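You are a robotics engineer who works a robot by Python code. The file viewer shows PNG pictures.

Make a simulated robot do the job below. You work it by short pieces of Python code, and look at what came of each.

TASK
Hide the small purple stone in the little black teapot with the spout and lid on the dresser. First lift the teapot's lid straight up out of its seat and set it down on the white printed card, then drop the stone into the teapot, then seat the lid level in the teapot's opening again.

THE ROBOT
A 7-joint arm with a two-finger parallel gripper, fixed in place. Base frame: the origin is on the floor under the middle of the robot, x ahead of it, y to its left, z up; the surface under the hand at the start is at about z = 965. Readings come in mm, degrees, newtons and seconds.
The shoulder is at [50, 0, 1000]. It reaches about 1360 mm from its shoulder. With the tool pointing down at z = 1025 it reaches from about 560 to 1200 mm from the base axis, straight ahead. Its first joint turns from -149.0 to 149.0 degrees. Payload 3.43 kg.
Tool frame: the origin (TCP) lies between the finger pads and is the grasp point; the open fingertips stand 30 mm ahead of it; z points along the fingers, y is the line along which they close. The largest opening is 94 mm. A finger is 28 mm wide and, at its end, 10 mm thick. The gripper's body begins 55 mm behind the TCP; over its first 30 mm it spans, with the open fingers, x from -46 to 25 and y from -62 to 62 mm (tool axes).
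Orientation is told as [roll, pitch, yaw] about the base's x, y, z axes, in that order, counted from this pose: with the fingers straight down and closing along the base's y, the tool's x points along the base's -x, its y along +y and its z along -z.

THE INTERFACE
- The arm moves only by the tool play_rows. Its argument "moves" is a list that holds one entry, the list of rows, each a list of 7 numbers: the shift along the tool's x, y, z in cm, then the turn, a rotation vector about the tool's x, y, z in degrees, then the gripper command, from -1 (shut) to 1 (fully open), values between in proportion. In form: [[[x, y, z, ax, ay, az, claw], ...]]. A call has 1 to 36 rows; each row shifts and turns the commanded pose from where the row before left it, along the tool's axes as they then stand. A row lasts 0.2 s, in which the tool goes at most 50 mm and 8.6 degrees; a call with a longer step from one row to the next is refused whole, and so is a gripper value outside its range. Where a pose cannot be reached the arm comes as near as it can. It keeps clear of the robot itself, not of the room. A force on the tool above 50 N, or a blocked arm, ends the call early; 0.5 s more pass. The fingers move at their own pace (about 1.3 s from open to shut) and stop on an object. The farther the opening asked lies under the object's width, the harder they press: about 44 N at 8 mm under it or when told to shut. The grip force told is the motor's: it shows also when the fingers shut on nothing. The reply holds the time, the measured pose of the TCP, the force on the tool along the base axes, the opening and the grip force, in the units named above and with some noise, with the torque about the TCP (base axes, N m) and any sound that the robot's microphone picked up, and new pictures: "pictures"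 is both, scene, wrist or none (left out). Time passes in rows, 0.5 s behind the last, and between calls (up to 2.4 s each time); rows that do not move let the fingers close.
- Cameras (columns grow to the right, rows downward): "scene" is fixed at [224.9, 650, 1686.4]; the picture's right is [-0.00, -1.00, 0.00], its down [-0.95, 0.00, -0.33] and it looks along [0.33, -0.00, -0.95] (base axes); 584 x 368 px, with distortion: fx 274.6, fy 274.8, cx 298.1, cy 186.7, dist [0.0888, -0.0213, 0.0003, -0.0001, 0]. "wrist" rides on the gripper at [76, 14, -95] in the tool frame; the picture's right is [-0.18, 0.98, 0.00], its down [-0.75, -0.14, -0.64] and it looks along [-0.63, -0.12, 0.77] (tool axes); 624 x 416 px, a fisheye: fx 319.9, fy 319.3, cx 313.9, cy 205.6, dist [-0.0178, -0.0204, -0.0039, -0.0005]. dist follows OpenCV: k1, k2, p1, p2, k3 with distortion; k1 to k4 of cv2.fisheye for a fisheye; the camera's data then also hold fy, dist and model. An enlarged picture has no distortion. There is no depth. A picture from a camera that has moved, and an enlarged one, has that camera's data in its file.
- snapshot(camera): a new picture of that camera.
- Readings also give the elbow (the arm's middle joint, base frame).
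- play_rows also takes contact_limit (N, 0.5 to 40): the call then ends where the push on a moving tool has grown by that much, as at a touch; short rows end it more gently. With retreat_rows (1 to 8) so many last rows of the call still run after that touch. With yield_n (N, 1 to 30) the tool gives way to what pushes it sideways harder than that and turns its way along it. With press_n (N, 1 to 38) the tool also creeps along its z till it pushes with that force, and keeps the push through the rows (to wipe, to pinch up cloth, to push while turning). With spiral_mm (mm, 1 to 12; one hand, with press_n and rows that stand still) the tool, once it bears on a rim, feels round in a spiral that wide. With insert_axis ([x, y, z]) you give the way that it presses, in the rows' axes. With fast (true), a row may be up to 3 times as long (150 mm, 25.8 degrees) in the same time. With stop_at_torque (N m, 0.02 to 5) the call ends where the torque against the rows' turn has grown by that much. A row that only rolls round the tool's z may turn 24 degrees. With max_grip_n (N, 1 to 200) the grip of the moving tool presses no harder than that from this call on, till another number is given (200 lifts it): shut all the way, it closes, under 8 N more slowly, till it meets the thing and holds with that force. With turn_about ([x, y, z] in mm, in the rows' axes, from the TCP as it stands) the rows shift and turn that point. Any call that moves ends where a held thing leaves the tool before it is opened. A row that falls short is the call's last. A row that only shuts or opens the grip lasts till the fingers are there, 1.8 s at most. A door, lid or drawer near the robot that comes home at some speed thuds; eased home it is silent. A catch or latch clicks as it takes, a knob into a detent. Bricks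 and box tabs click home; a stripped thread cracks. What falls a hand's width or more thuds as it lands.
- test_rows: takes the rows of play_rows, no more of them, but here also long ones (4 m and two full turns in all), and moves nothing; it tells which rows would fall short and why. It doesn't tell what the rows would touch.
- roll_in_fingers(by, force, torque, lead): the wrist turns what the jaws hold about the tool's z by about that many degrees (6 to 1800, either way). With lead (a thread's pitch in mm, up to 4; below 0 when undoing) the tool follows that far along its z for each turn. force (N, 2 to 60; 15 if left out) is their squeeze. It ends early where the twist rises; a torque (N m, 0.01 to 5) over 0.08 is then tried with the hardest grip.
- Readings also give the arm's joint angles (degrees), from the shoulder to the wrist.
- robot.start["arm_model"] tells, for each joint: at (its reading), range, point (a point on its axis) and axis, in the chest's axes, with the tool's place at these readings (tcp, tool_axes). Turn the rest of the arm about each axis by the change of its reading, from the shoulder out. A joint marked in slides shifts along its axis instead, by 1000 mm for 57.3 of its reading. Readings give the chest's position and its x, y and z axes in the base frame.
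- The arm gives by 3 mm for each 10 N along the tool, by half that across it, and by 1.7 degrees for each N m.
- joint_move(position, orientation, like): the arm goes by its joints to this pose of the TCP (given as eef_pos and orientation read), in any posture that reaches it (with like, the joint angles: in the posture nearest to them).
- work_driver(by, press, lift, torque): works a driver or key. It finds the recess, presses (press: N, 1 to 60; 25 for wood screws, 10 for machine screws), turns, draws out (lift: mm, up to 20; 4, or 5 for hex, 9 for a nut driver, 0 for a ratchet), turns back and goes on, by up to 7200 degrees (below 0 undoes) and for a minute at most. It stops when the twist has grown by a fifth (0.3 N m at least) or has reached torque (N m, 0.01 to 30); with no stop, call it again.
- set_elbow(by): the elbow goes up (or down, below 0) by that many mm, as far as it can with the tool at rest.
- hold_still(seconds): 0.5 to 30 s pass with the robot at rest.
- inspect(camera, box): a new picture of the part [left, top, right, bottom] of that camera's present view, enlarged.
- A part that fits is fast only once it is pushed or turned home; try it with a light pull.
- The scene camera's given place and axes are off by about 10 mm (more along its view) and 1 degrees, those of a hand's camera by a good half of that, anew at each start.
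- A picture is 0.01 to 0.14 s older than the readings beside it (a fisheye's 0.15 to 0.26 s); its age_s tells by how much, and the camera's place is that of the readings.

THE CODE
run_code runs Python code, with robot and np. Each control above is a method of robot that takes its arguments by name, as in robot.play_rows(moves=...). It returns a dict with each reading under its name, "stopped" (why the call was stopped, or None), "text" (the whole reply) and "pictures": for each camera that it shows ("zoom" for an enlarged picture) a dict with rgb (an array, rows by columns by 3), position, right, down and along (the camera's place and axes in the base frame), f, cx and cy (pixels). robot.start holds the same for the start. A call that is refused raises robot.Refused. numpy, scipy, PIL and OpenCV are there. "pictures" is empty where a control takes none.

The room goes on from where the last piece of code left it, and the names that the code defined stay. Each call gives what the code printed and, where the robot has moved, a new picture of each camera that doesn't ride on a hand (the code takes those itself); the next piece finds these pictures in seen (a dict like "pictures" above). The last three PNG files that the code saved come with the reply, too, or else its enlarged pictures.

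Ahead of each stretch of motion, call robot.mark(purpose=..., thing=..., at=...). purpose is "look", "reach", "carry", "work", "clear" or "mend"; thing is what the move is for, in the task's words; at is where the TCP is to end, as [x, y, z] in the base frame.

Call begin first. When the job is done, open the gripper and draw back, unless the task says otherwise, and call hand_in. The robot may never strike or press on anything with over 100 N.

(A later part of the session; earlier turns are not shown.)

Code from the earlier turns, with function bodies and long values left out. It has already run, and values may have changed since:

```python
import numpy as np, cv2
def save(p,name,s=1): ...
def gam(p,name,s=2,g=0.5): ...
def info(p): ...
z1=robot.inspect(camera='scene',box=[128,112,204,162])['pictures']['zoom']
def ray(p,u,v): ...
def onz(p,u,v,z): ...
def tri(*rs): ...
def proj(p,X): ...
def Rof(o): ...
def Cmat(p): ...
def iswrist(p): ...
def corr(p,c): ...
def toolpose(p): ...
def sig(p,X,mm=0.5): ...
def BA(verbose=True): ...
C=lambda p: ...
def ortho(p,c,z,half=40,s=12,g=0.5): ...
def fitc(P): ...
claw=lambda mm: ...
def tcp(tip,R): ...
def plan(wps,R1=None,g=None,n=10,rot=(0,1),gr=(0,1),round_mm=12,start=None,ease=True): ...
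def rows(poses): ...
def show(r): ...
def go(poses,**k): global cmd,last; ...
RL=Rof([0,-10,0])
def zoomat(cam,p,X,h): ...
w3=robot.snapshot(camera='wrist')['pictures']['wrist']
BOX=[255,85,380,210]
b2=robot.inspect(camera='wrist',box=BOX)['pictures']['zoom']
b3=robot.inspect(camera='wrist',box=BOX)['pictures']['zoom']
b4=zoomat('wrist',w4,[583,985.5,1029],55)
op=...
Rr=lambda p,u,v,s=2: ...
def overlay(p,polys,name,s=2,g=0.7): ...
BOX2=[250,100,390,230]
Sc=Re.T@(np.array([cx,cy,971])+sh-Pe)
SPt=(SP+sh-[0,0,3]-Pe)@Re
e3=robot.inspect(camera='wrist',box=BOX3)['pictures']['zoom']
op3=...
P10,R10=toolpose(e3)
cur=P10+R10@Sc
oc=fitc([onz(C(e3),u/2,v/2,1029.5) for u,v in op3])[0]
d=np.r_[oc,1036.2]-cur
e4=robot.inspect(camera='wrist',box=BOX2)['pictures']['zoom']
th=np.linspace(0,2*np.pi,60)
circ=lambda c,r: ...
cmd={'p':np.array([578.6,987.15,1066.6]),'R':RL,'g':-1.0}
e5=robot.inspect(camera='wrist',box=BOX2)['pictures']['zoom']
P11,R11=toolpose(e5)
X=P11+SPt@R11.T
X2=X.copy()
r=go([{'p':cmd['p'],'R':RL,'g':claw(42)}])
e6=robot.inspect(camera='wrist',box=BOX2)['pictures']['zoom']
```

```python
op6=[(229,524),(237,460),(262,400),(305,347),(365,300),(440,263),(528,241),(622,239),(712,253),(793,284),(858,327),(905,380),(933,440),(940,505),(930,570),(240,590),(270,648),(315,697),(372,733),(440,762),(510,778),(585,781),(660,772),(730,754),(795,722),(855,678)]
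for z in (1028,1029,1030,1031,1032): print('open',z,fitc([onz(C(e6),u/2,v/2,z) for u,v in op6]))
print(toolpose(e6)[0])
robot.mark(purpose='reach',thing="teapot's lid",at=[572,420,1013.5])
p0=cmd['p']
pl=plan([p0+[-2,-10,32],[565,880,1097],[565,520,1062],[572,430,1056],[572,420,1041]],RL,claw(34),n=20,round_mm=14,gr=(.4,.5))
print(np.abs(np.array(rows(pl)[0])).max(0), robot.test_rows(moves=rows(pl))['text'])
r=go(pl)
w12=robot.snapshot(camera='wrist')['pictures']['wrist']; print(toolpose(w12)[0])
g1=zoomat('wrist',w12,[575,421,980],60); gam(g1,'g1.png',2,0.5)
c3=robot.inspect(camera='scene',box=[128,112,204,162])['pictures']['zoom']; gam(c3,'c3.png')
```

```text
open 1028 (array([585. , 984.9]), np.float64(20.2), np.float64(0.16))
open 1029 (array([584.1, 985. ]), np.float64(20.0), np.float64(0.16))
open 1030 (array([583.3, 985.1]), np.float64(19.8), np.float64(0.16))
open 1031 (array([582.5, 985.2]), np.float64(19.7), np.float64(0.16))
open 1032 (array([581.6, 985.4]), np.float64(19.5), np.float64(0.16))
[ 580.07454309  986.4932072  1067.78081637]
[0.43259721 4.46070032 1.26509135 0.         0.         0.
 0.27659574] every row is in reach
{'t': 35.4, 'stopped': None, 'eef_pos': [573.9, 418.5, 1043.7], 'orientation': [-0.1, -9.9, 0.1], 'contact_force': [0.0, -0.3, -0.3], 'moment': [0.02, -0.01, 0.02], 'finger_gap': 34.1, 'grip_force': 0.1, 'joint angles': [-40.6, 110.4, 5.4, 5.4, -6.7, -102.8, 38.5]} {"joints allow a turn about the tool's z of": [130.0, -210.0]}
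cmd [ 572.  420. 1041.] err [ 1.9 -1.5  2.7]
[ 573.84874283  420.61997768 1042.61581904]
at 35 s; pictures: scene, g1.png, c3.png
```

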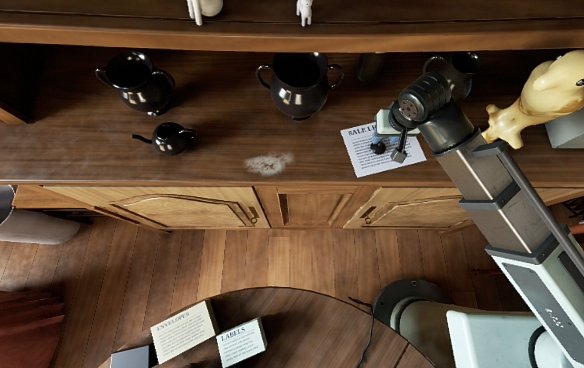

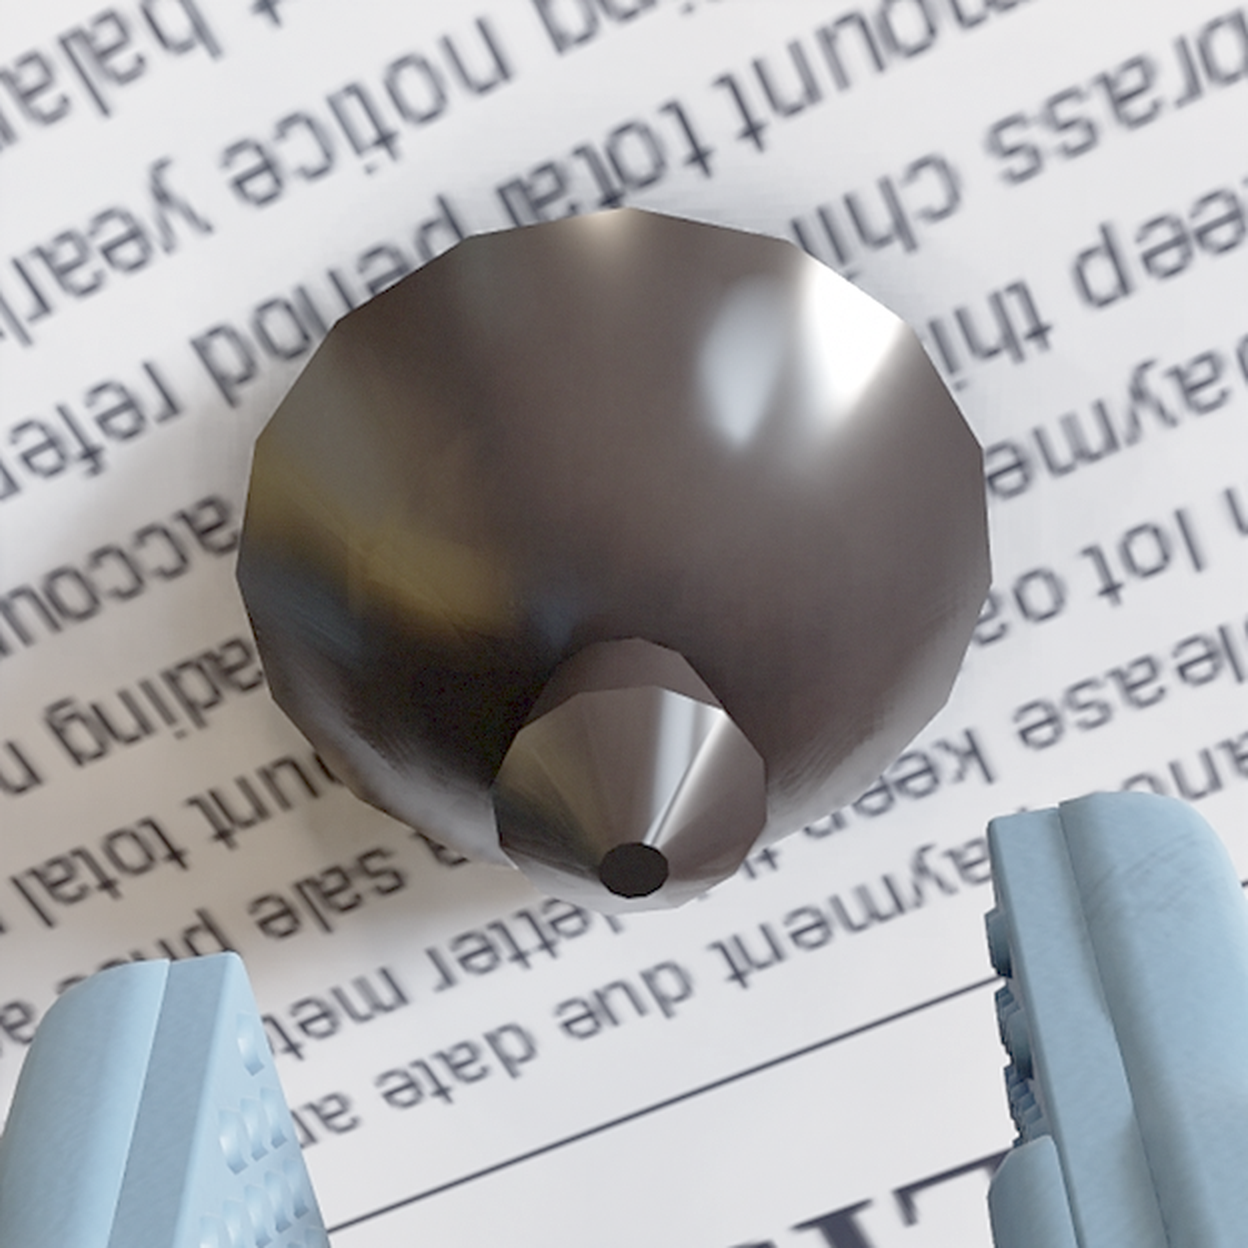

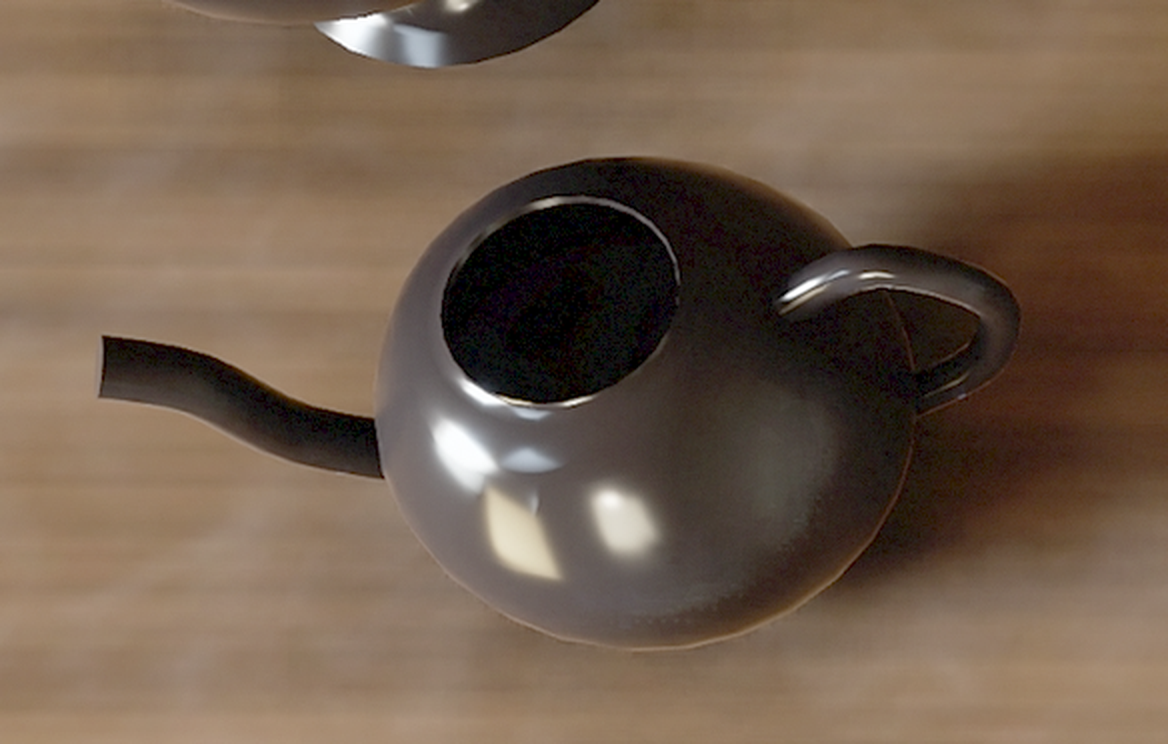

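```python
def relc(p,pts,r0):
    q=C(p); P,R=toolpose(p); o=q['position']; z=o[2]-130
    X=np.array([onz(q,u/2,v/2,z) for u,v in pts])[:,:2]
    A=np.c_[2*X,np.ones(len(X))]; s=np.linalg.lstsq(A,(X**2).sum(1),rcond=None)[0]; rad=np.sqrt(s[2]+s[0]**2+s[1]**2)
    return o+(np.r_[s[:2],z]-o)*r0/rad-P
lb2=[(202,640),(221,505),(312,381),(462,293),(648,262),(825,293),(967,381),(1043,503),(1051,639)]
lg1=[(236,572),(254,444),(334,322),(466,238),(632,207),(788,240),(911,326),(982,448),(991,580),(950,701),(271,696),(355,797)]
ref=relc(b3,lb2,22.4); now=relc(g1,lg1,22.4); print(ref,now,now-ref)
for p,pts in((b4,op),(e3,op3),(e6,op6)): print(relc(p,pts,20.1)+toolpose(p)[0])
d=now-ref; d[2]=np.clip(d[2],-30.3,-29)
r=go(plan([cmd['p']+d],RL,claw(30),n=6),contact_limit=4)
g2=robot.inspect(camera='wrist',box=BOX)['pictures']['zoom']; gam(g2,'g2.png',2,0.5); print(toolpose(g2)[0])
```

```text
[ 4.59296952e+00  1.31172558e-02 -4.41109174e+01] [  2.75026296  -0.19653677 -74.54576087] [ -1.84270657  -0.20965403 -30.4348435 ]
[ 583.85048838  985.91886968 1029.48835166]
[ 583.17182976  986.12809085 1029.54678701]
[ 584.65299249  984.9321729  1028.37621085]
{'t': 37.2, 'stopped': None, 'eef_pos': [573.0, 416.9, 1013.6], 'orientation': [-0.2, -10.0, 0.1], 'contact_force': [-0.4, -0.9, 0.5], 'moment': [0.02, 0.0, 0.03], 'finger_gap': 31.2, 'grip_force': 0.0, 'joint angles': [-40.6, 108.1, 5.0, 5.0, -6.7, -100.5, 38.8]} {"joints allow a turn about the tool's z of": [130.0, -210.0]}
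cmd [ 570.2  419.8 1010.7] err [ 2.8 -2.9  2.9]
[ 571.73372205  419.55248324 1011.70935826]
at 37 s; pictures: scene, g2.png
```

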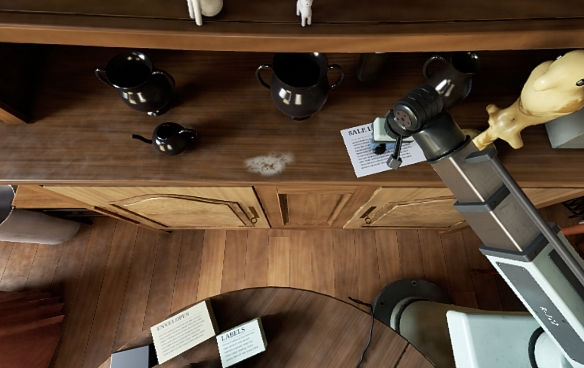

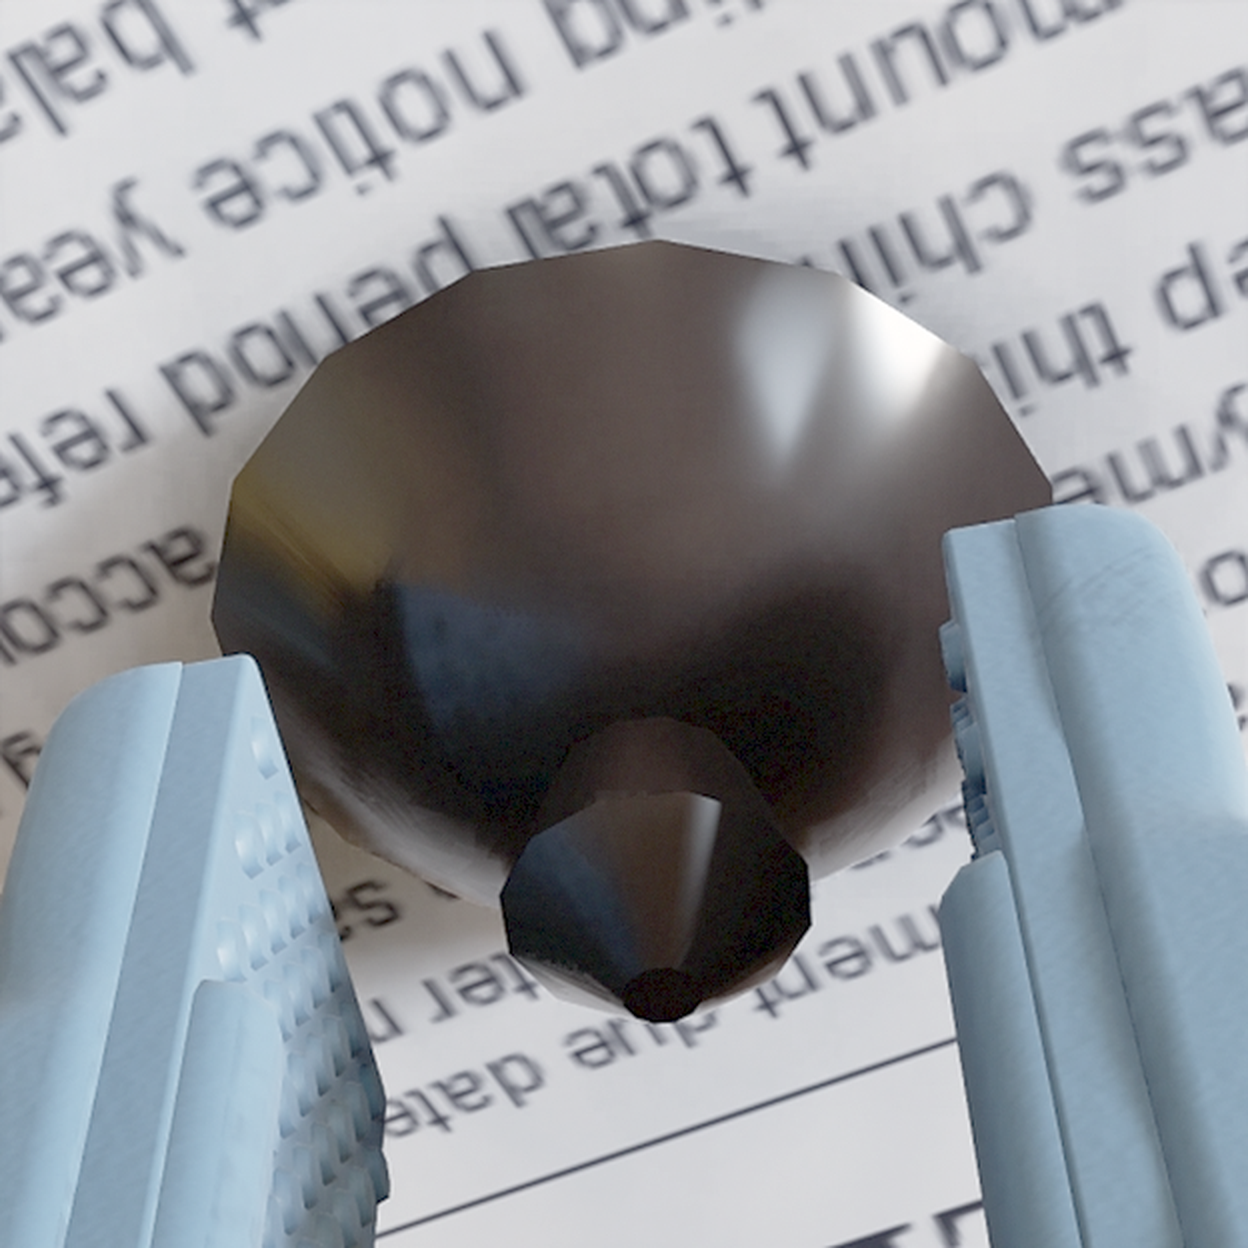

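```python
r=go([{'p':cmd['p'],'R':RL,'g':-1.0}],max_grip_n=18)
g3=robot.inspect(camera='wrist',box=BOX)['pictures']['zoom']; gam(g3,'g3.png',2,0.5)
assert 12<r['finger_gap']<16
tgt=np.array([583.3,985.7,1029.5])-np.array([3.6,0,-44.6])-np.array([0.2,1.0,0.3])
robot.mark(purpose='carry',thing="teapot's lid",at=tgt.round(1).tolist())
p0=cmd['p']
pl=plan([p0+[0,0,35],[563,560,1082],[568,880,1114],[tgt[0],tgt[1]-4,1114],tgt+[0,0,18]],n=23,round_mm=12)
print(np.abs(np.array(rows(pl)[0])).max(0), robot.test_rows(moves=rows(pl))['text'])
r=go(pl)
g4=robot.inspect(camera='wrist',box=BOX)['pictures']['zoom']; gam(g4,'g4.png',2,0.5); print(toolpose(g4)[0])
```

```text
{'t': 39.0, 'stopped': None, 'eef_pos': [570.5, 417.5, 1012.4], 'orientation': [-0.1, -10.0, 0.1], 'contact_force': [-0.7, -0.4, -0.1], 'moment': [0.0, -0.01, -0.01], 'finger_gap': 13.7, 'grip_force': 16.7, 'joint angles': [-40.6, 108.1, 5.0, 5.0, -6.7, -100.5, 38.8]} {'mean force': [-0.06, -0.08, 0.08], "joints allow a turn about the tool's z of": [130.0, -210.0]}
cmd [ 570.2  419.8 1010.7] err [ 0.3 -2.3  1.7]
[0.32890389 4.05641854 1.38992809 0.         0.         0.
 1.        ] every row is in reach
{'t': 43.9, 'stopped': None, 'eef_pos': [579.6, 982.8, 1094.5], 'orientation': [-0.1, -10.0, 0.1], 'contact_force': [-0.4, 0.4, 0.2], 'moment': [0.05, 0.01, -0.02], 'finger_gap': 13.7, 'grip_force': 16.9, 'joint angles': [-63.3, 104.8, 18.3, 18.3, -9.1, -100.2, 61.2]} {"joints allow a turn about the tool's z of": [110.0, -230.0]}
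cmd [ 579.5  984.7 1091.8] err [ 0.1 -1.9  2.7]
[ 580.79348014  986.62912301 1093.26319052]
at 44 s; pictures: scene, g3.png, g4.png
```

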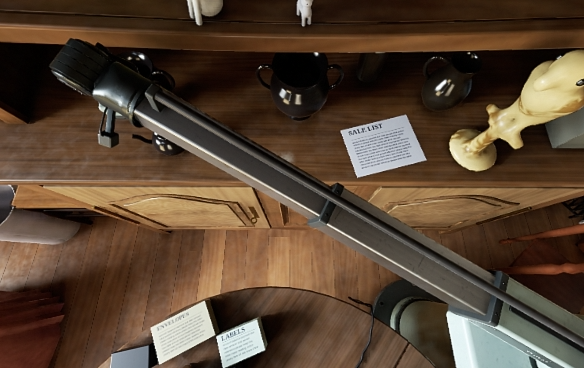

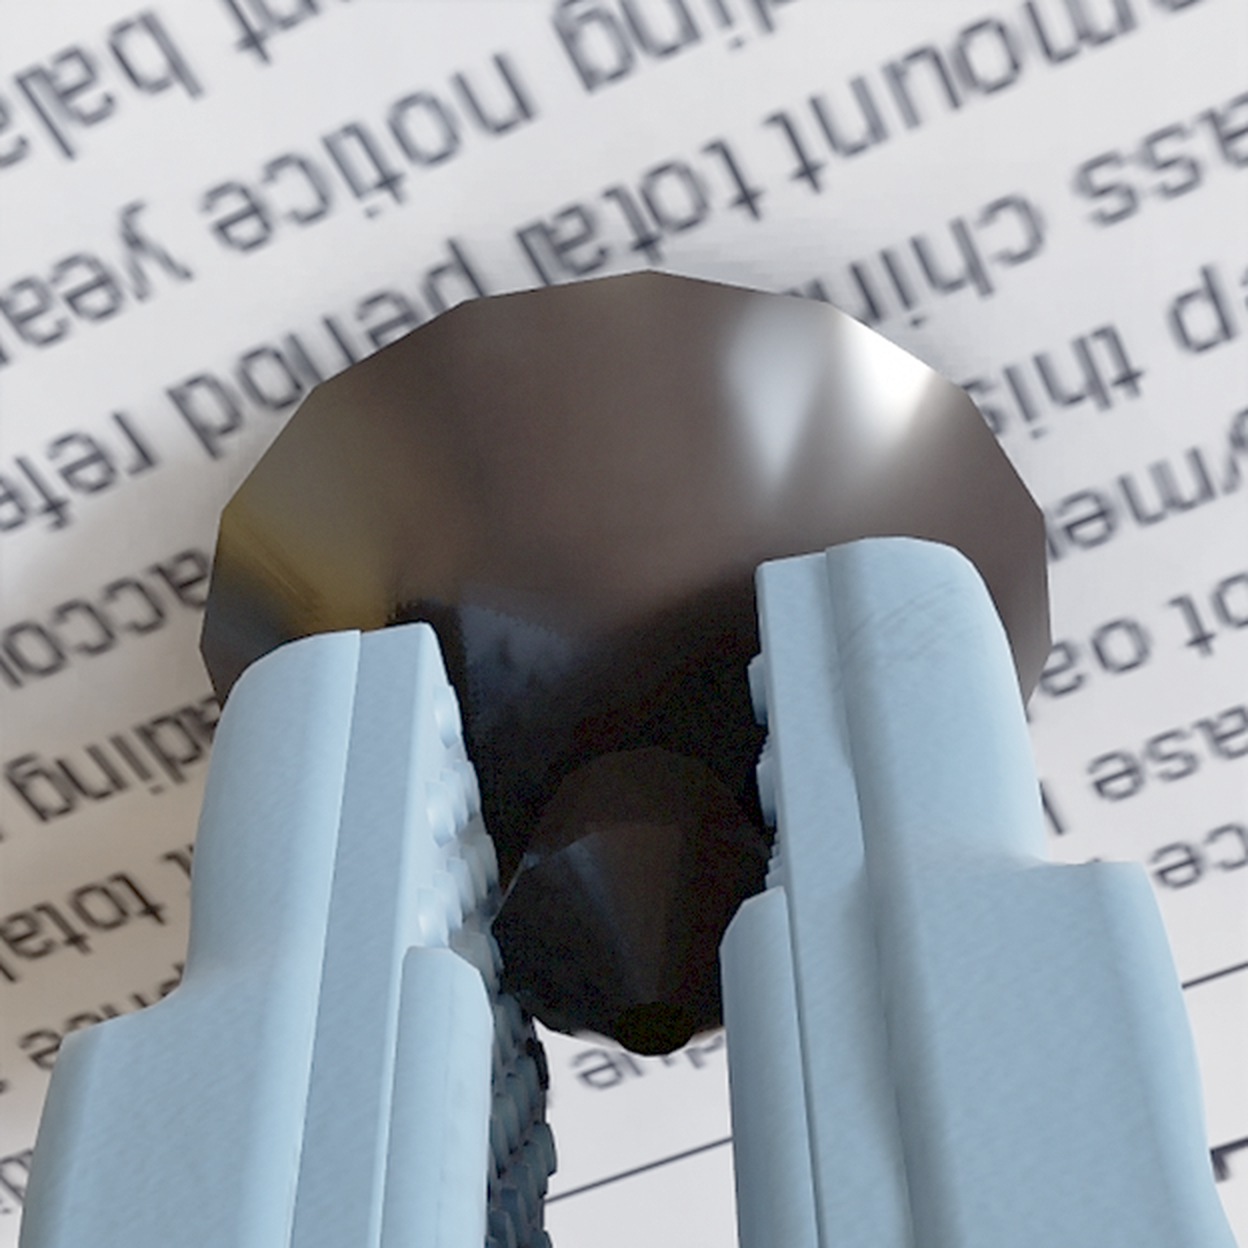

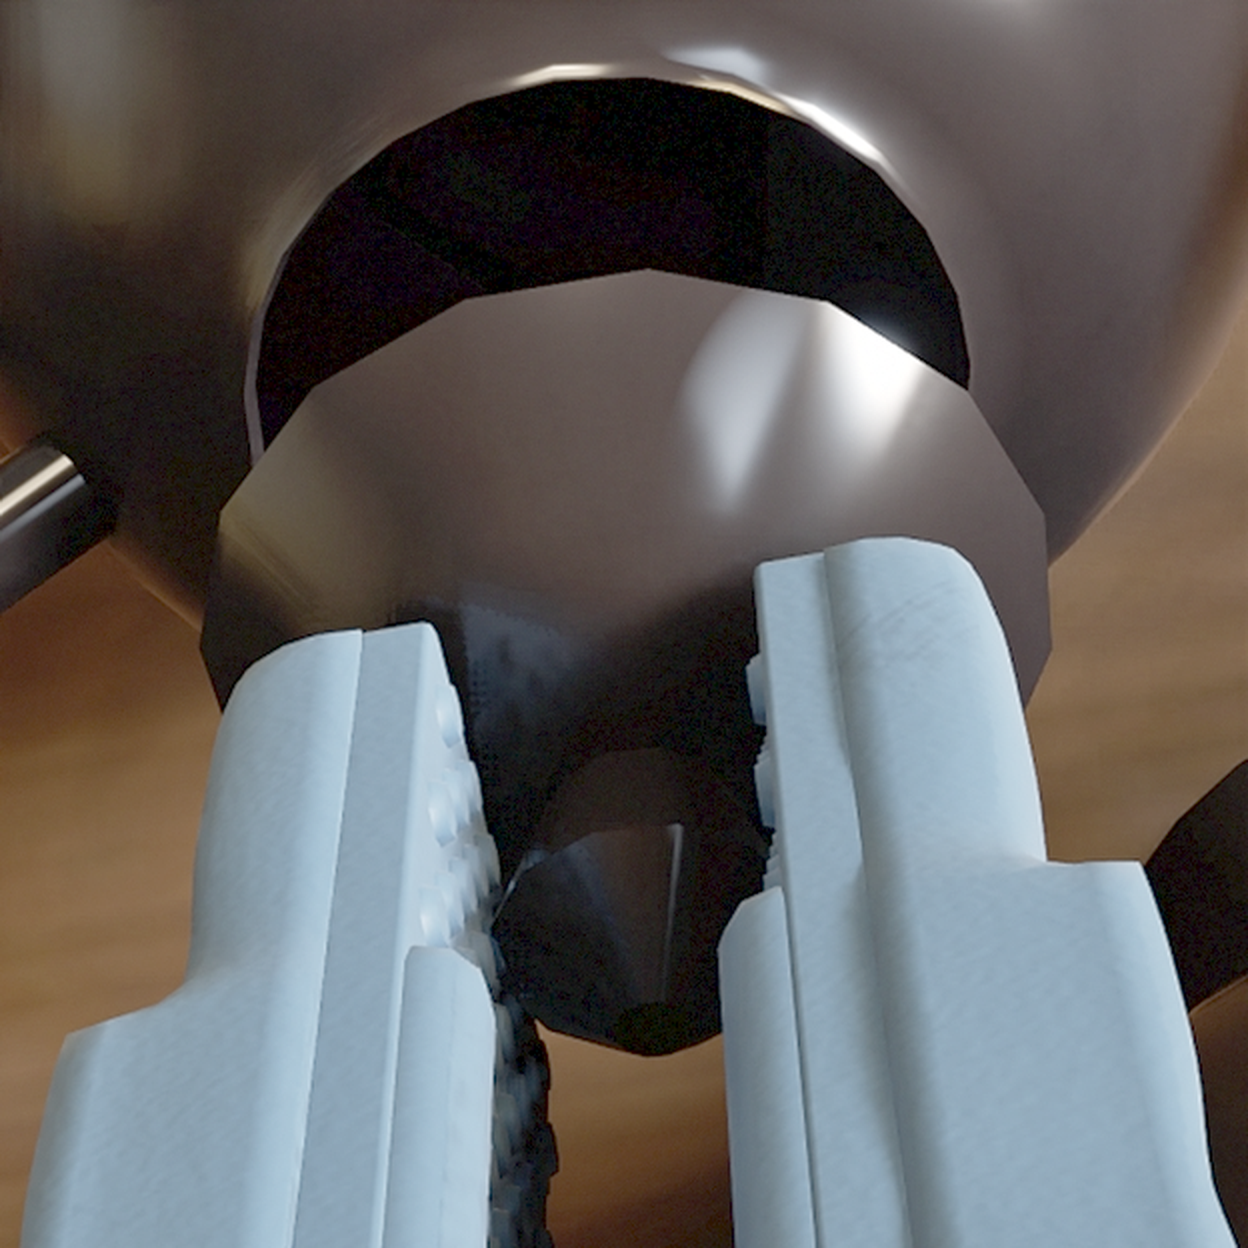

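```python
lg4=[(200,648),(220,513),(312,388),(463,299),(648,268),(826,300),(968,389),(1045,512),(1052,648)]
og4=[(257,388),(264,318),(288,252),(331,192),(392,142),(468,104),(557,81),(649,78),(738,94),(818,127),(882,176),(929,233),(957,298),(966,365),(263,450)]
L=relc(g4,lg4,22.4); Oo=relc(g4,og4,20.1); print(L,Oo,Oo-L)
print('at lift',relc(b4,op,20.1)-ref, toolpose(b2)[0]-toolpose(b4)[0])
w13=robot.snapshot(camera='wrist')['pictures']['wrist']
# plane-texture check of true camera shift versus the original seated grip (w3)
def tex(p):
    j,i=np.meshgrid(np.arange(800),np.arange(440)); X=np.stack([700-i/2,1200-j/2,np.full(i.shape,964.3)],-1).reshape(-1,3); return X
def gray(p):
    g=np.log(cv2.cvtColor(np.array(p['rgb']).astype(np.uint8),cv2.COLOR_RGB2GRAY).astype(np.float32)+8); return cv2.GaussianBlur(g,(0,0),0.9)-cv2.GaussianBlur(g,(0,0),4)
def crop(p,X,h=16,s=12):
    u,v=proj(C(p),X)[0].round().astype(int); a=np.array(p['rgb'])[v-h:v+h,u-h:u+h]
    print(u-h,v-h); return cv2.resize((255*(a/255.)**.6).astype(np.uint8),None,fx=s,fy=s,interpolation=cv2.INTER_CUBIC)
from scipy.optimize import minimize
def match(pa,pb,X,h=7):
    # shift (horizontal plane through X) between the two views
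    j,i=np.meshgrid(np.arange(-h,h,.25),np.arange(-h,h,.25)); G=np.stack([X[0]+i,X[1]+j,X[2]+0*i],-1).reshape(-1,3)
    from scipy.ndimage import map_coordinates as mc
    ga,gb=gray(pa),gray(pb); A=mc(ga,proj(C(pa),G)[:,::-1].T,order=1)
    f=lambda d:-np.corrcoef(A,mc(gb,proj(C(pb),G+[d[0],d[1],0])[:,::-1].T,order=1))[0,1]
    s=minimize(f,[0,0],method='Nelder-Mead',options={'initial_simplex':[[0,0],[1,0],[0,1]]}); return s.x,-s.fun
feats=[([567,1060,1034],8),([531,813,975],18),([527,745,964.3],22),([592,935,1027],9)]
def trueshift(pa,pb):
    rs=[]
    for X,h in feats:
        d,c=match(pa,pb,X,h); print(X,d.round(2),round(c,2))
        o=C(pb)['position']; v=np.array(X)+[d[0],d[1],0]-o; rs.append((np.array(X,float),v/np.linalg.norm(v)))
    o,e=tri(*rs); print('cam err',(o-C(pb)['position']).round(1),e); return toolpose(pa)[0]-(toolpose(pb)[0]+o-C(pb)['position'])
print(trueshift(w3,w13))
```

```text
[  4.5718446   -0.06882106 -43.45753912] [  3.97156025  -0.13135174 -63.86631707] [ -0.60028435  -0.06253068 -20.40877794]
at lift [ -0.08520165  -0.33566728 -45.0377988 ] [ -1.35510521  -0.32253899 -44.57465527]
[567, 1060, 1034] [1.8  0.65] 0.98
[531, 813, 975] [-1.7   5.06] 0.33
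[527, 745, 964.3] [1.66 1.14] 0.99
[592, 935, 1027] [1.85 0.45] 0.86
cam err [-1.1 -1.2  0.9] [1.1, 3.2, 0.9, 1.3]
[ -1.69438495   0.46997551 -20.07489395]
at 44 s; pictures: none, as the robot has not moved
```

```python
feats=[([567,1060,1034],8),([527,745,964.3],22),([592,935,1027],9)]
r=go(plan([cmd['p']+[-0.6,-0.2,-13.5]],n=4),contact_limit=2.5)
w14=robot.snapshot(camera='wrist')['pictures']['wrist']
g5=robot.inspect(camera='wrist',box=BOX)['pictures']['zoom']; gam(g5,'g5.png',2,0.5); print(toolpose(g5)[0])
print(trueshift(w3,w13)); print(trueshift(w3,w14))
```

```text
{'t': 45.2, 'stopped': None, 'eef_pos': [579.8, 983.5, 1079.8], 'orientation': [-0.1, -10.0, 0.1], 'contact_force': [-0.1, -0.6, 0.6], 'moment': [0.01, -0.01, 0.02], 'finger_gap': 13.7, 'grip_force': 16.4, 'joint angles': [-63.3, 104.1, 18.2, 18.2, -9.1, -99.6, 61.3]} {"joints allow a turn about the tool's z of": [110.0, -230.0]}
cmd [ 578.9  984.5 1078.3] err [ 0.9 -1.   1.5]
[ 578.92309404  984.88652795 1078.27432964]
[567, 1060, 1034] [1.8  0.65] 0.98
[527, 745, 964.3] [1.66 1.14] 0.99
[592, 935, 1027] [1.85 0.45] 0.86
cam err [-1.8 -0.6  0.2] [0.1, 0.2, 0.2]
[ -0.99438495  -0.13002449 -19.37489395]
[567, 1060, 1034] [-0.43 -1.1 ] 0.99
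[527, 745, 964.3] [0.02 0.21] 0.99
[592, 935, 1027] [-0.39 -0.52] 0.95
cam err [-0.1  0.7  0.7] [0.1, 0.1, 0.1]
[-0.82461167  0.30919351 -4.8819853 ]
at 45 s; pictures: scene, g5.png
```

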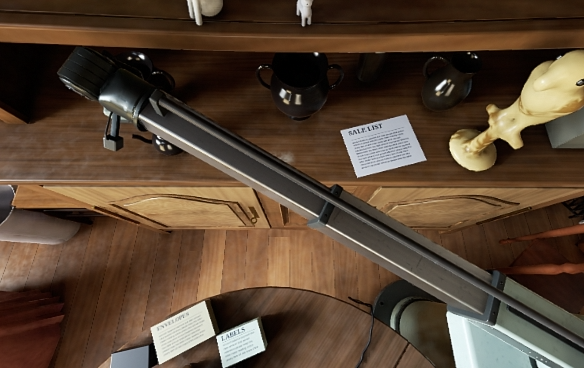

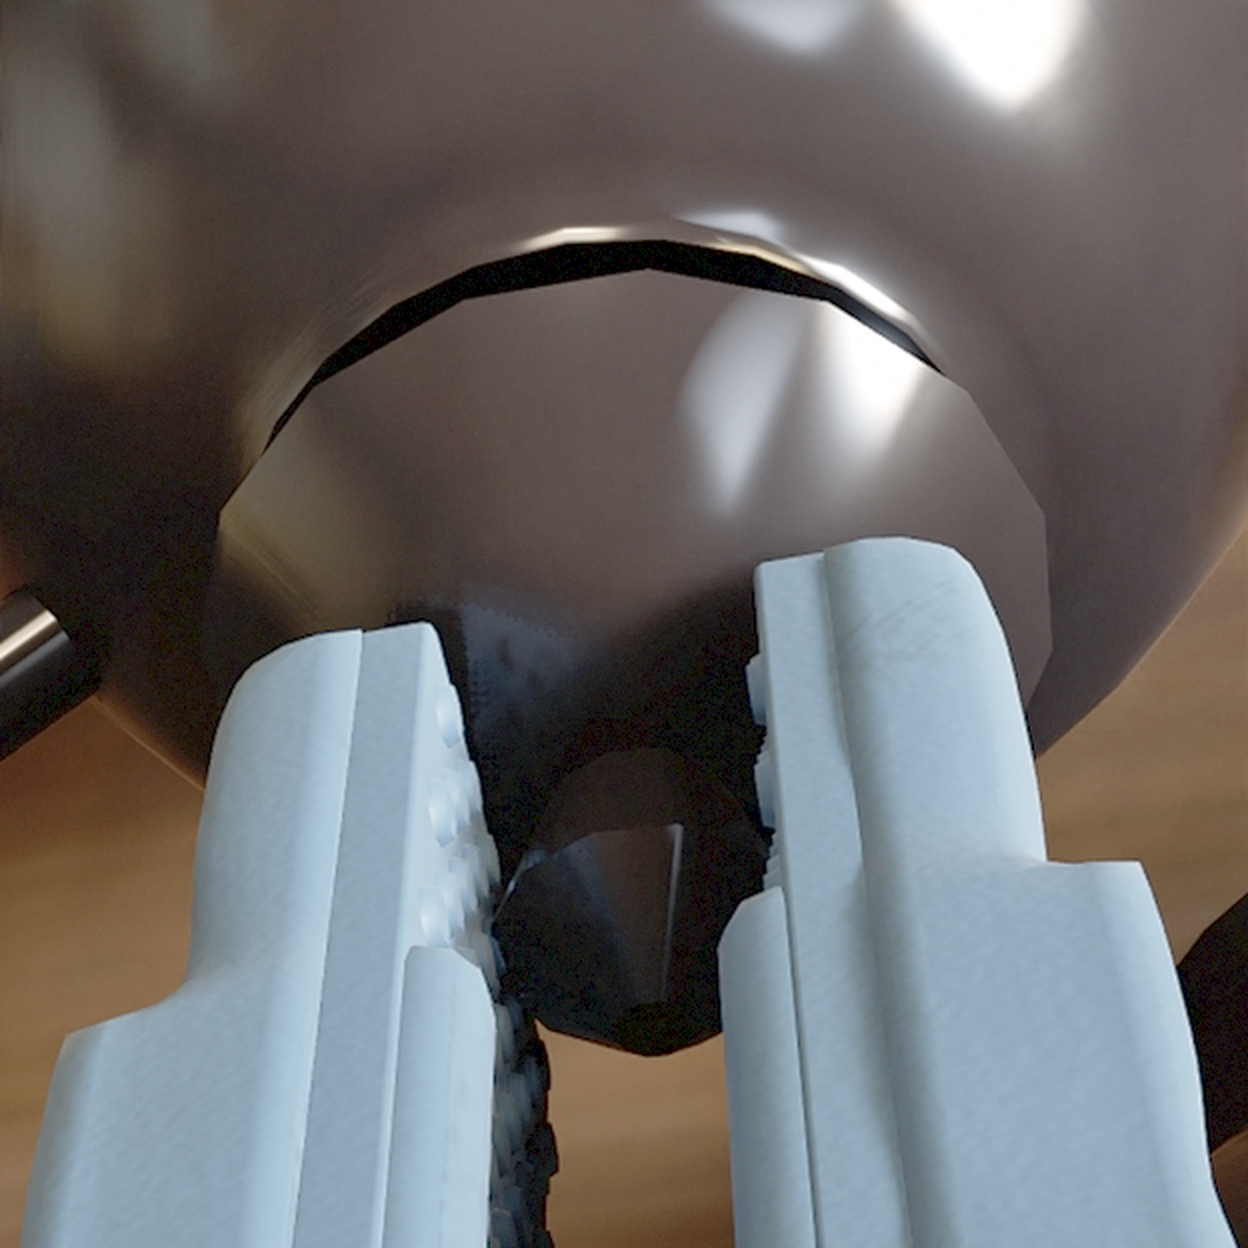

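```python
p0=cmd['p'].copy()
poses=[{'p':p0+[-0.6*min(1,(i+1)/2),0.15*min(1,(i+1)/2),-1.0*(i+1)],'R':RL,'g':-1.0} for i in range(9)]
r=go(poses,contact_limit=3)
w15=robot.snapshot(camera='wrist')['pictures']['wrist']
g6=robot.inspect(camera='wrist',box=BOX)['pictures']['zoom']; gam(g6,'g6.png',2,0.5); print(toolpose(g6)[0])
print(trueshift(w3,w15))
```

```text
{'t': 47.5, 'stopped': "stopped in row 9: the force on the tool changed by as much as was asked; the commanded pose now lies on the row's line, as far along as the tool got", 'eef_pos': [578.1, 985.2, 1076.1], 'orientation': [-0.1, -10.0, 0.2], 'contact_force': [0.2, 0.4, 0.0], 'moment': [0.04, 0.01, -0.01], 'finger_gap': 13.7, 'grip_force': 16.7, 'joint angles': [-63.3, 103.9, 18.2, 18.2, -9.1, -99.3, 61.4]} {"joints allow a turn about the tool's z of": [110.0, -230.0], 'stopped in row 9': "the force on the tool changed by as much as was asked; the commanded pose now lies on the row's line, as far along as the tool got"}
cmd [ 578.3  984.6 1069.3] err [-0.2  0.6  6.8]
[ 578.50712717  986.70750289 1074.4112974 ]
[567, 1060, 1034] [0.89 0.57] 0.99
[527, 745, 964.3] [ 0.59 -0.99] 0.98
[592, 935, 1027] [1.11 0.02] 0.96
cam err [-0.4 -0.3 -0.8] [0.1, 0.1, 0.2]
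[-0.110879   -0.51259752  0.49166153]
at 48 s; pictures: scene, g6.png
```

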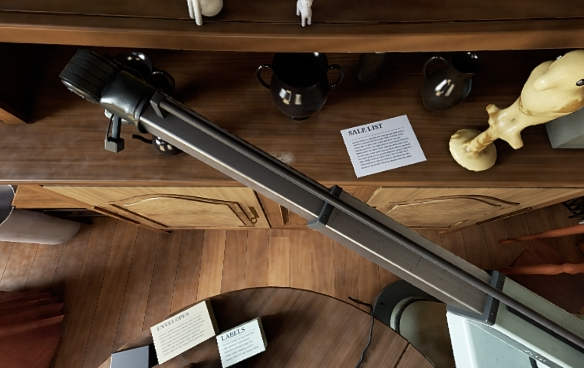

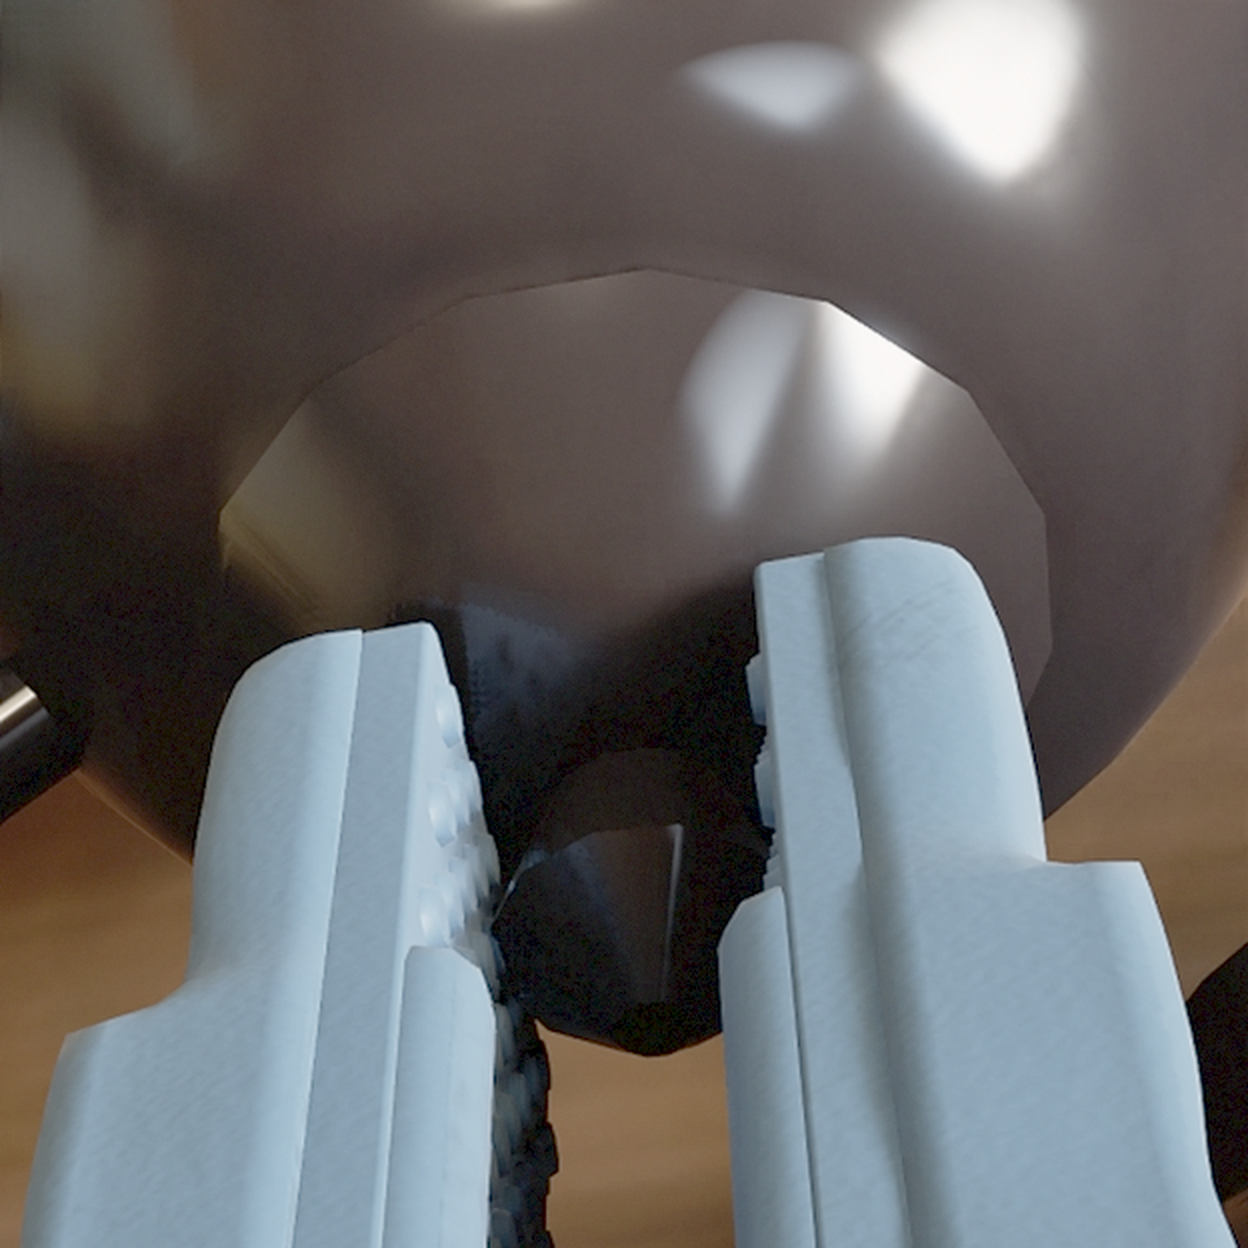

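```python
cmd={'p':np.array([578.3,984.6,1073.0]),'R':RL,'g':-1.0}
robot.mark(purpose='clear',thing="teapot's lid",at=[540,830,1135])
o={'p':cmd['p'],'R':RL,'g':claw(36)}
pl=[o]+plan([cmd['p']+[0,0,50],[540,830,1135]],g=1.0,n=10,start=o,gr=(.3,.9),round_mm=14)
print(np.abs(np.array(rows(pl)[0])).max(0), robot.test_rows(moves=rows(pl))['text'])
r=go(pl)
c4=robot.inspect(camera='scene',box=[128,112,204,162])['pictures']['zoom']
a=np.vstack([np.array(z1['rgb']),np.array(c4['rgb'])]); gam({'rgb':a},'cmp.png',1.8,0.5)
w16=robot.snapshot(camera='wrist')['pictures']['wrist']; gam(w16,'w16.png',2,0.7)
h1=zoomat('wrist',w16,[583,986,1036],36); gam(h1,'h1.png',1.7,0.5)
```

```text
[0.6924809  3.00433556 2.0145231  0.         0.         0.
 1.        ] every row is in reach
{'t': 50.5, 'stopped': None, 'eef_pos': [540.8, 829.3, 1136.1], 'orientation': [-0.2, -10.0, 0.3], 'contact_force': [-0.5, 0.3, -0.7], 'moment': [0.0, -0.04, -0.02], 'finger_gap': 93.7, 'grip_force': 0.0, 'joint angles': [-61.2, 109.4, 14.4, 14.4, -9.2, -104.5, 58.3]} {"joints allow a turn about the tool's z of": [110.0, -230.0]}
cmd [ 540.  830. 1135.] err [ 0.8 -0.7  1.1]
at 50 s; pictures: scene, cmp.png, w16.png, h1.png
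```

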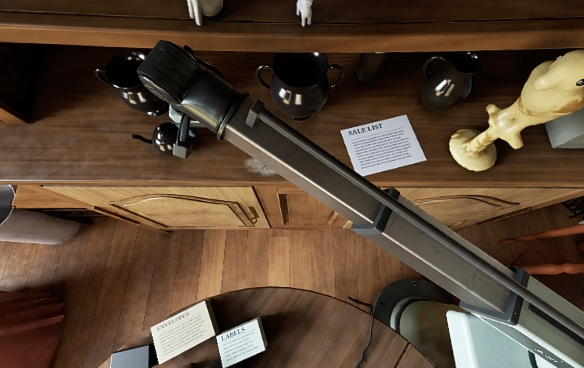

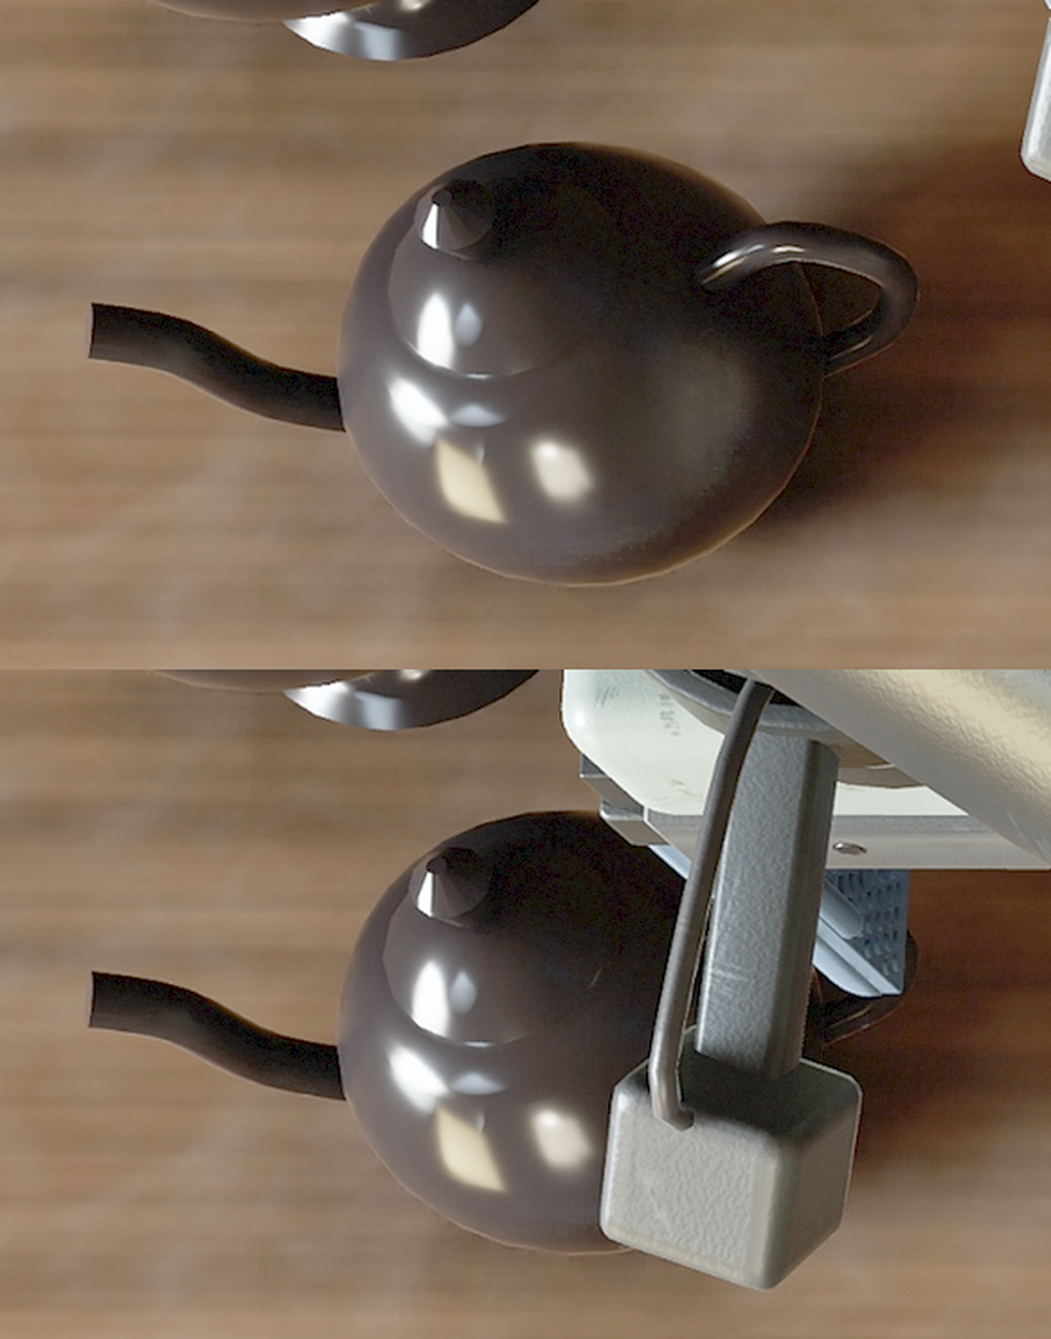

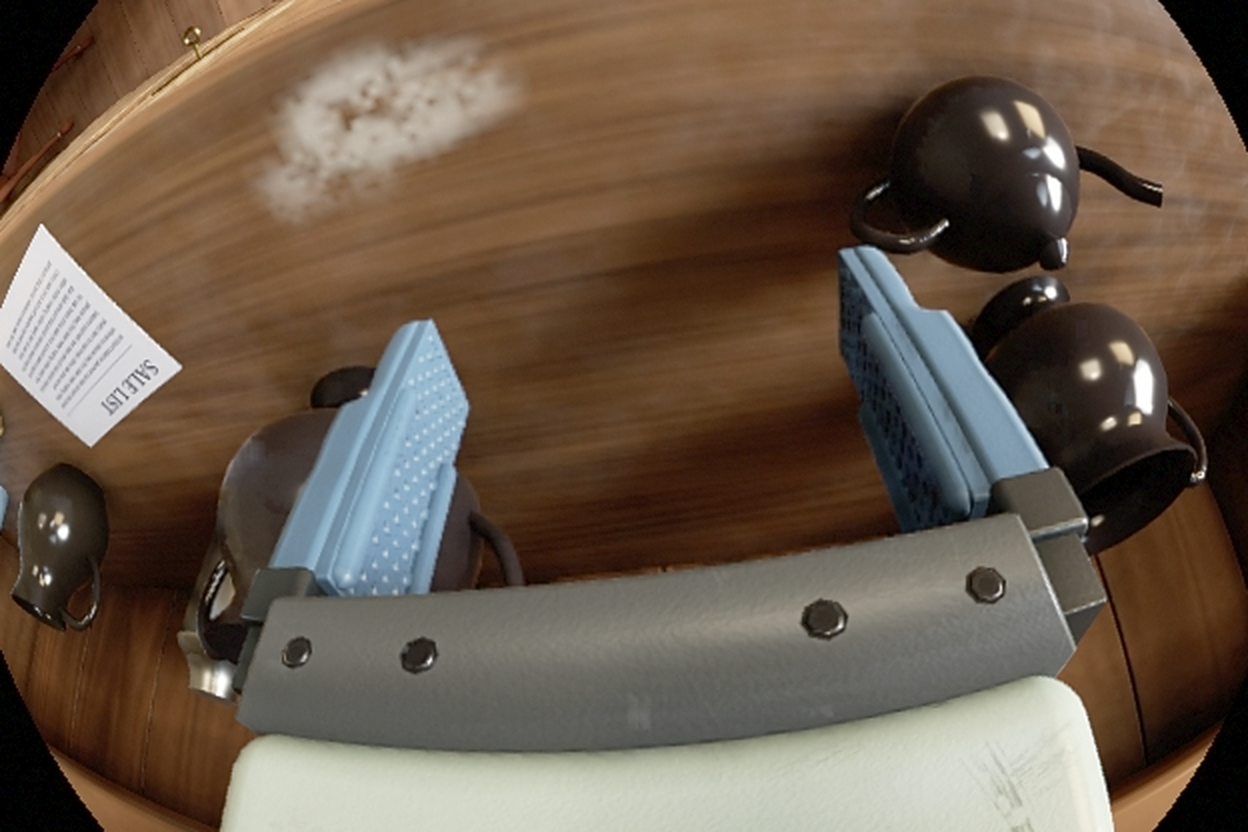

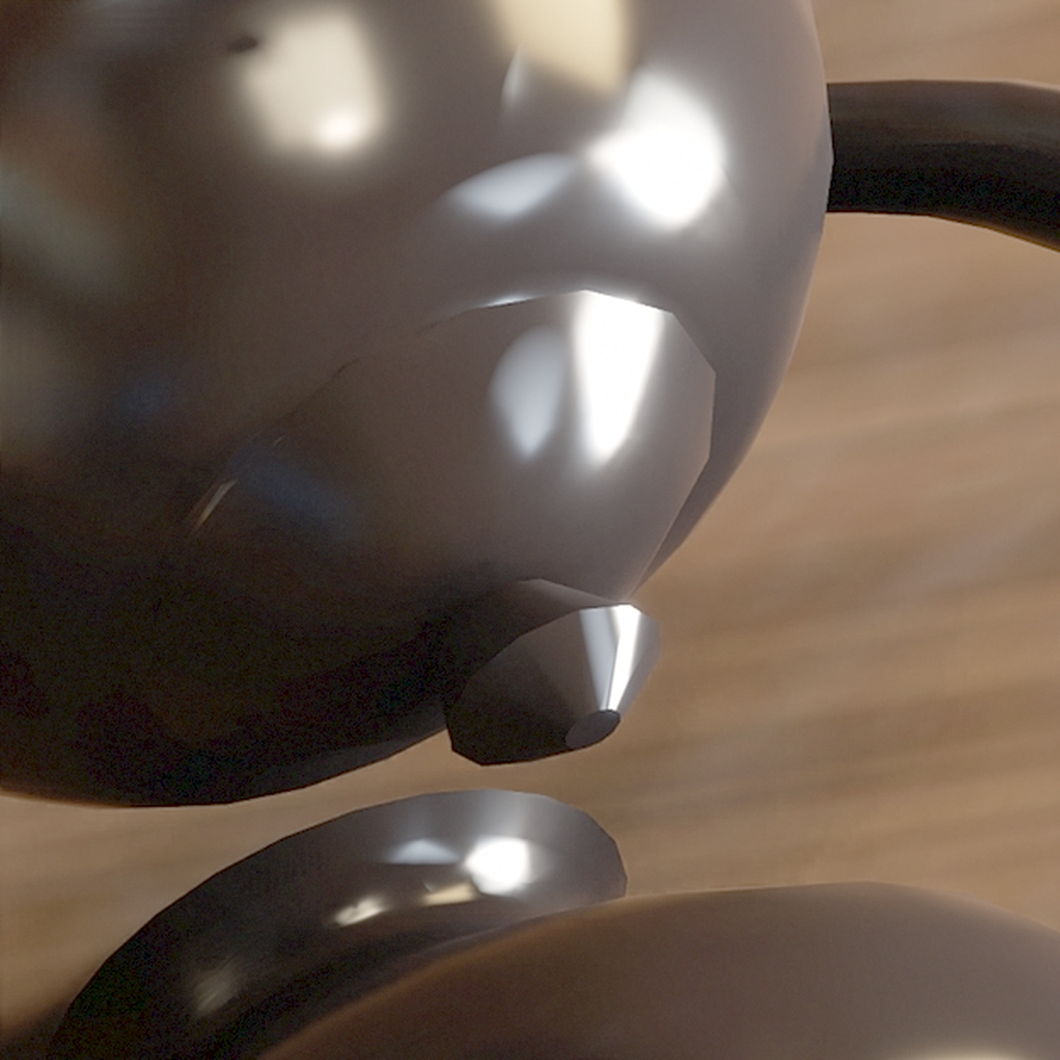

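Request:
hand_in()

```text
Handed in.
```

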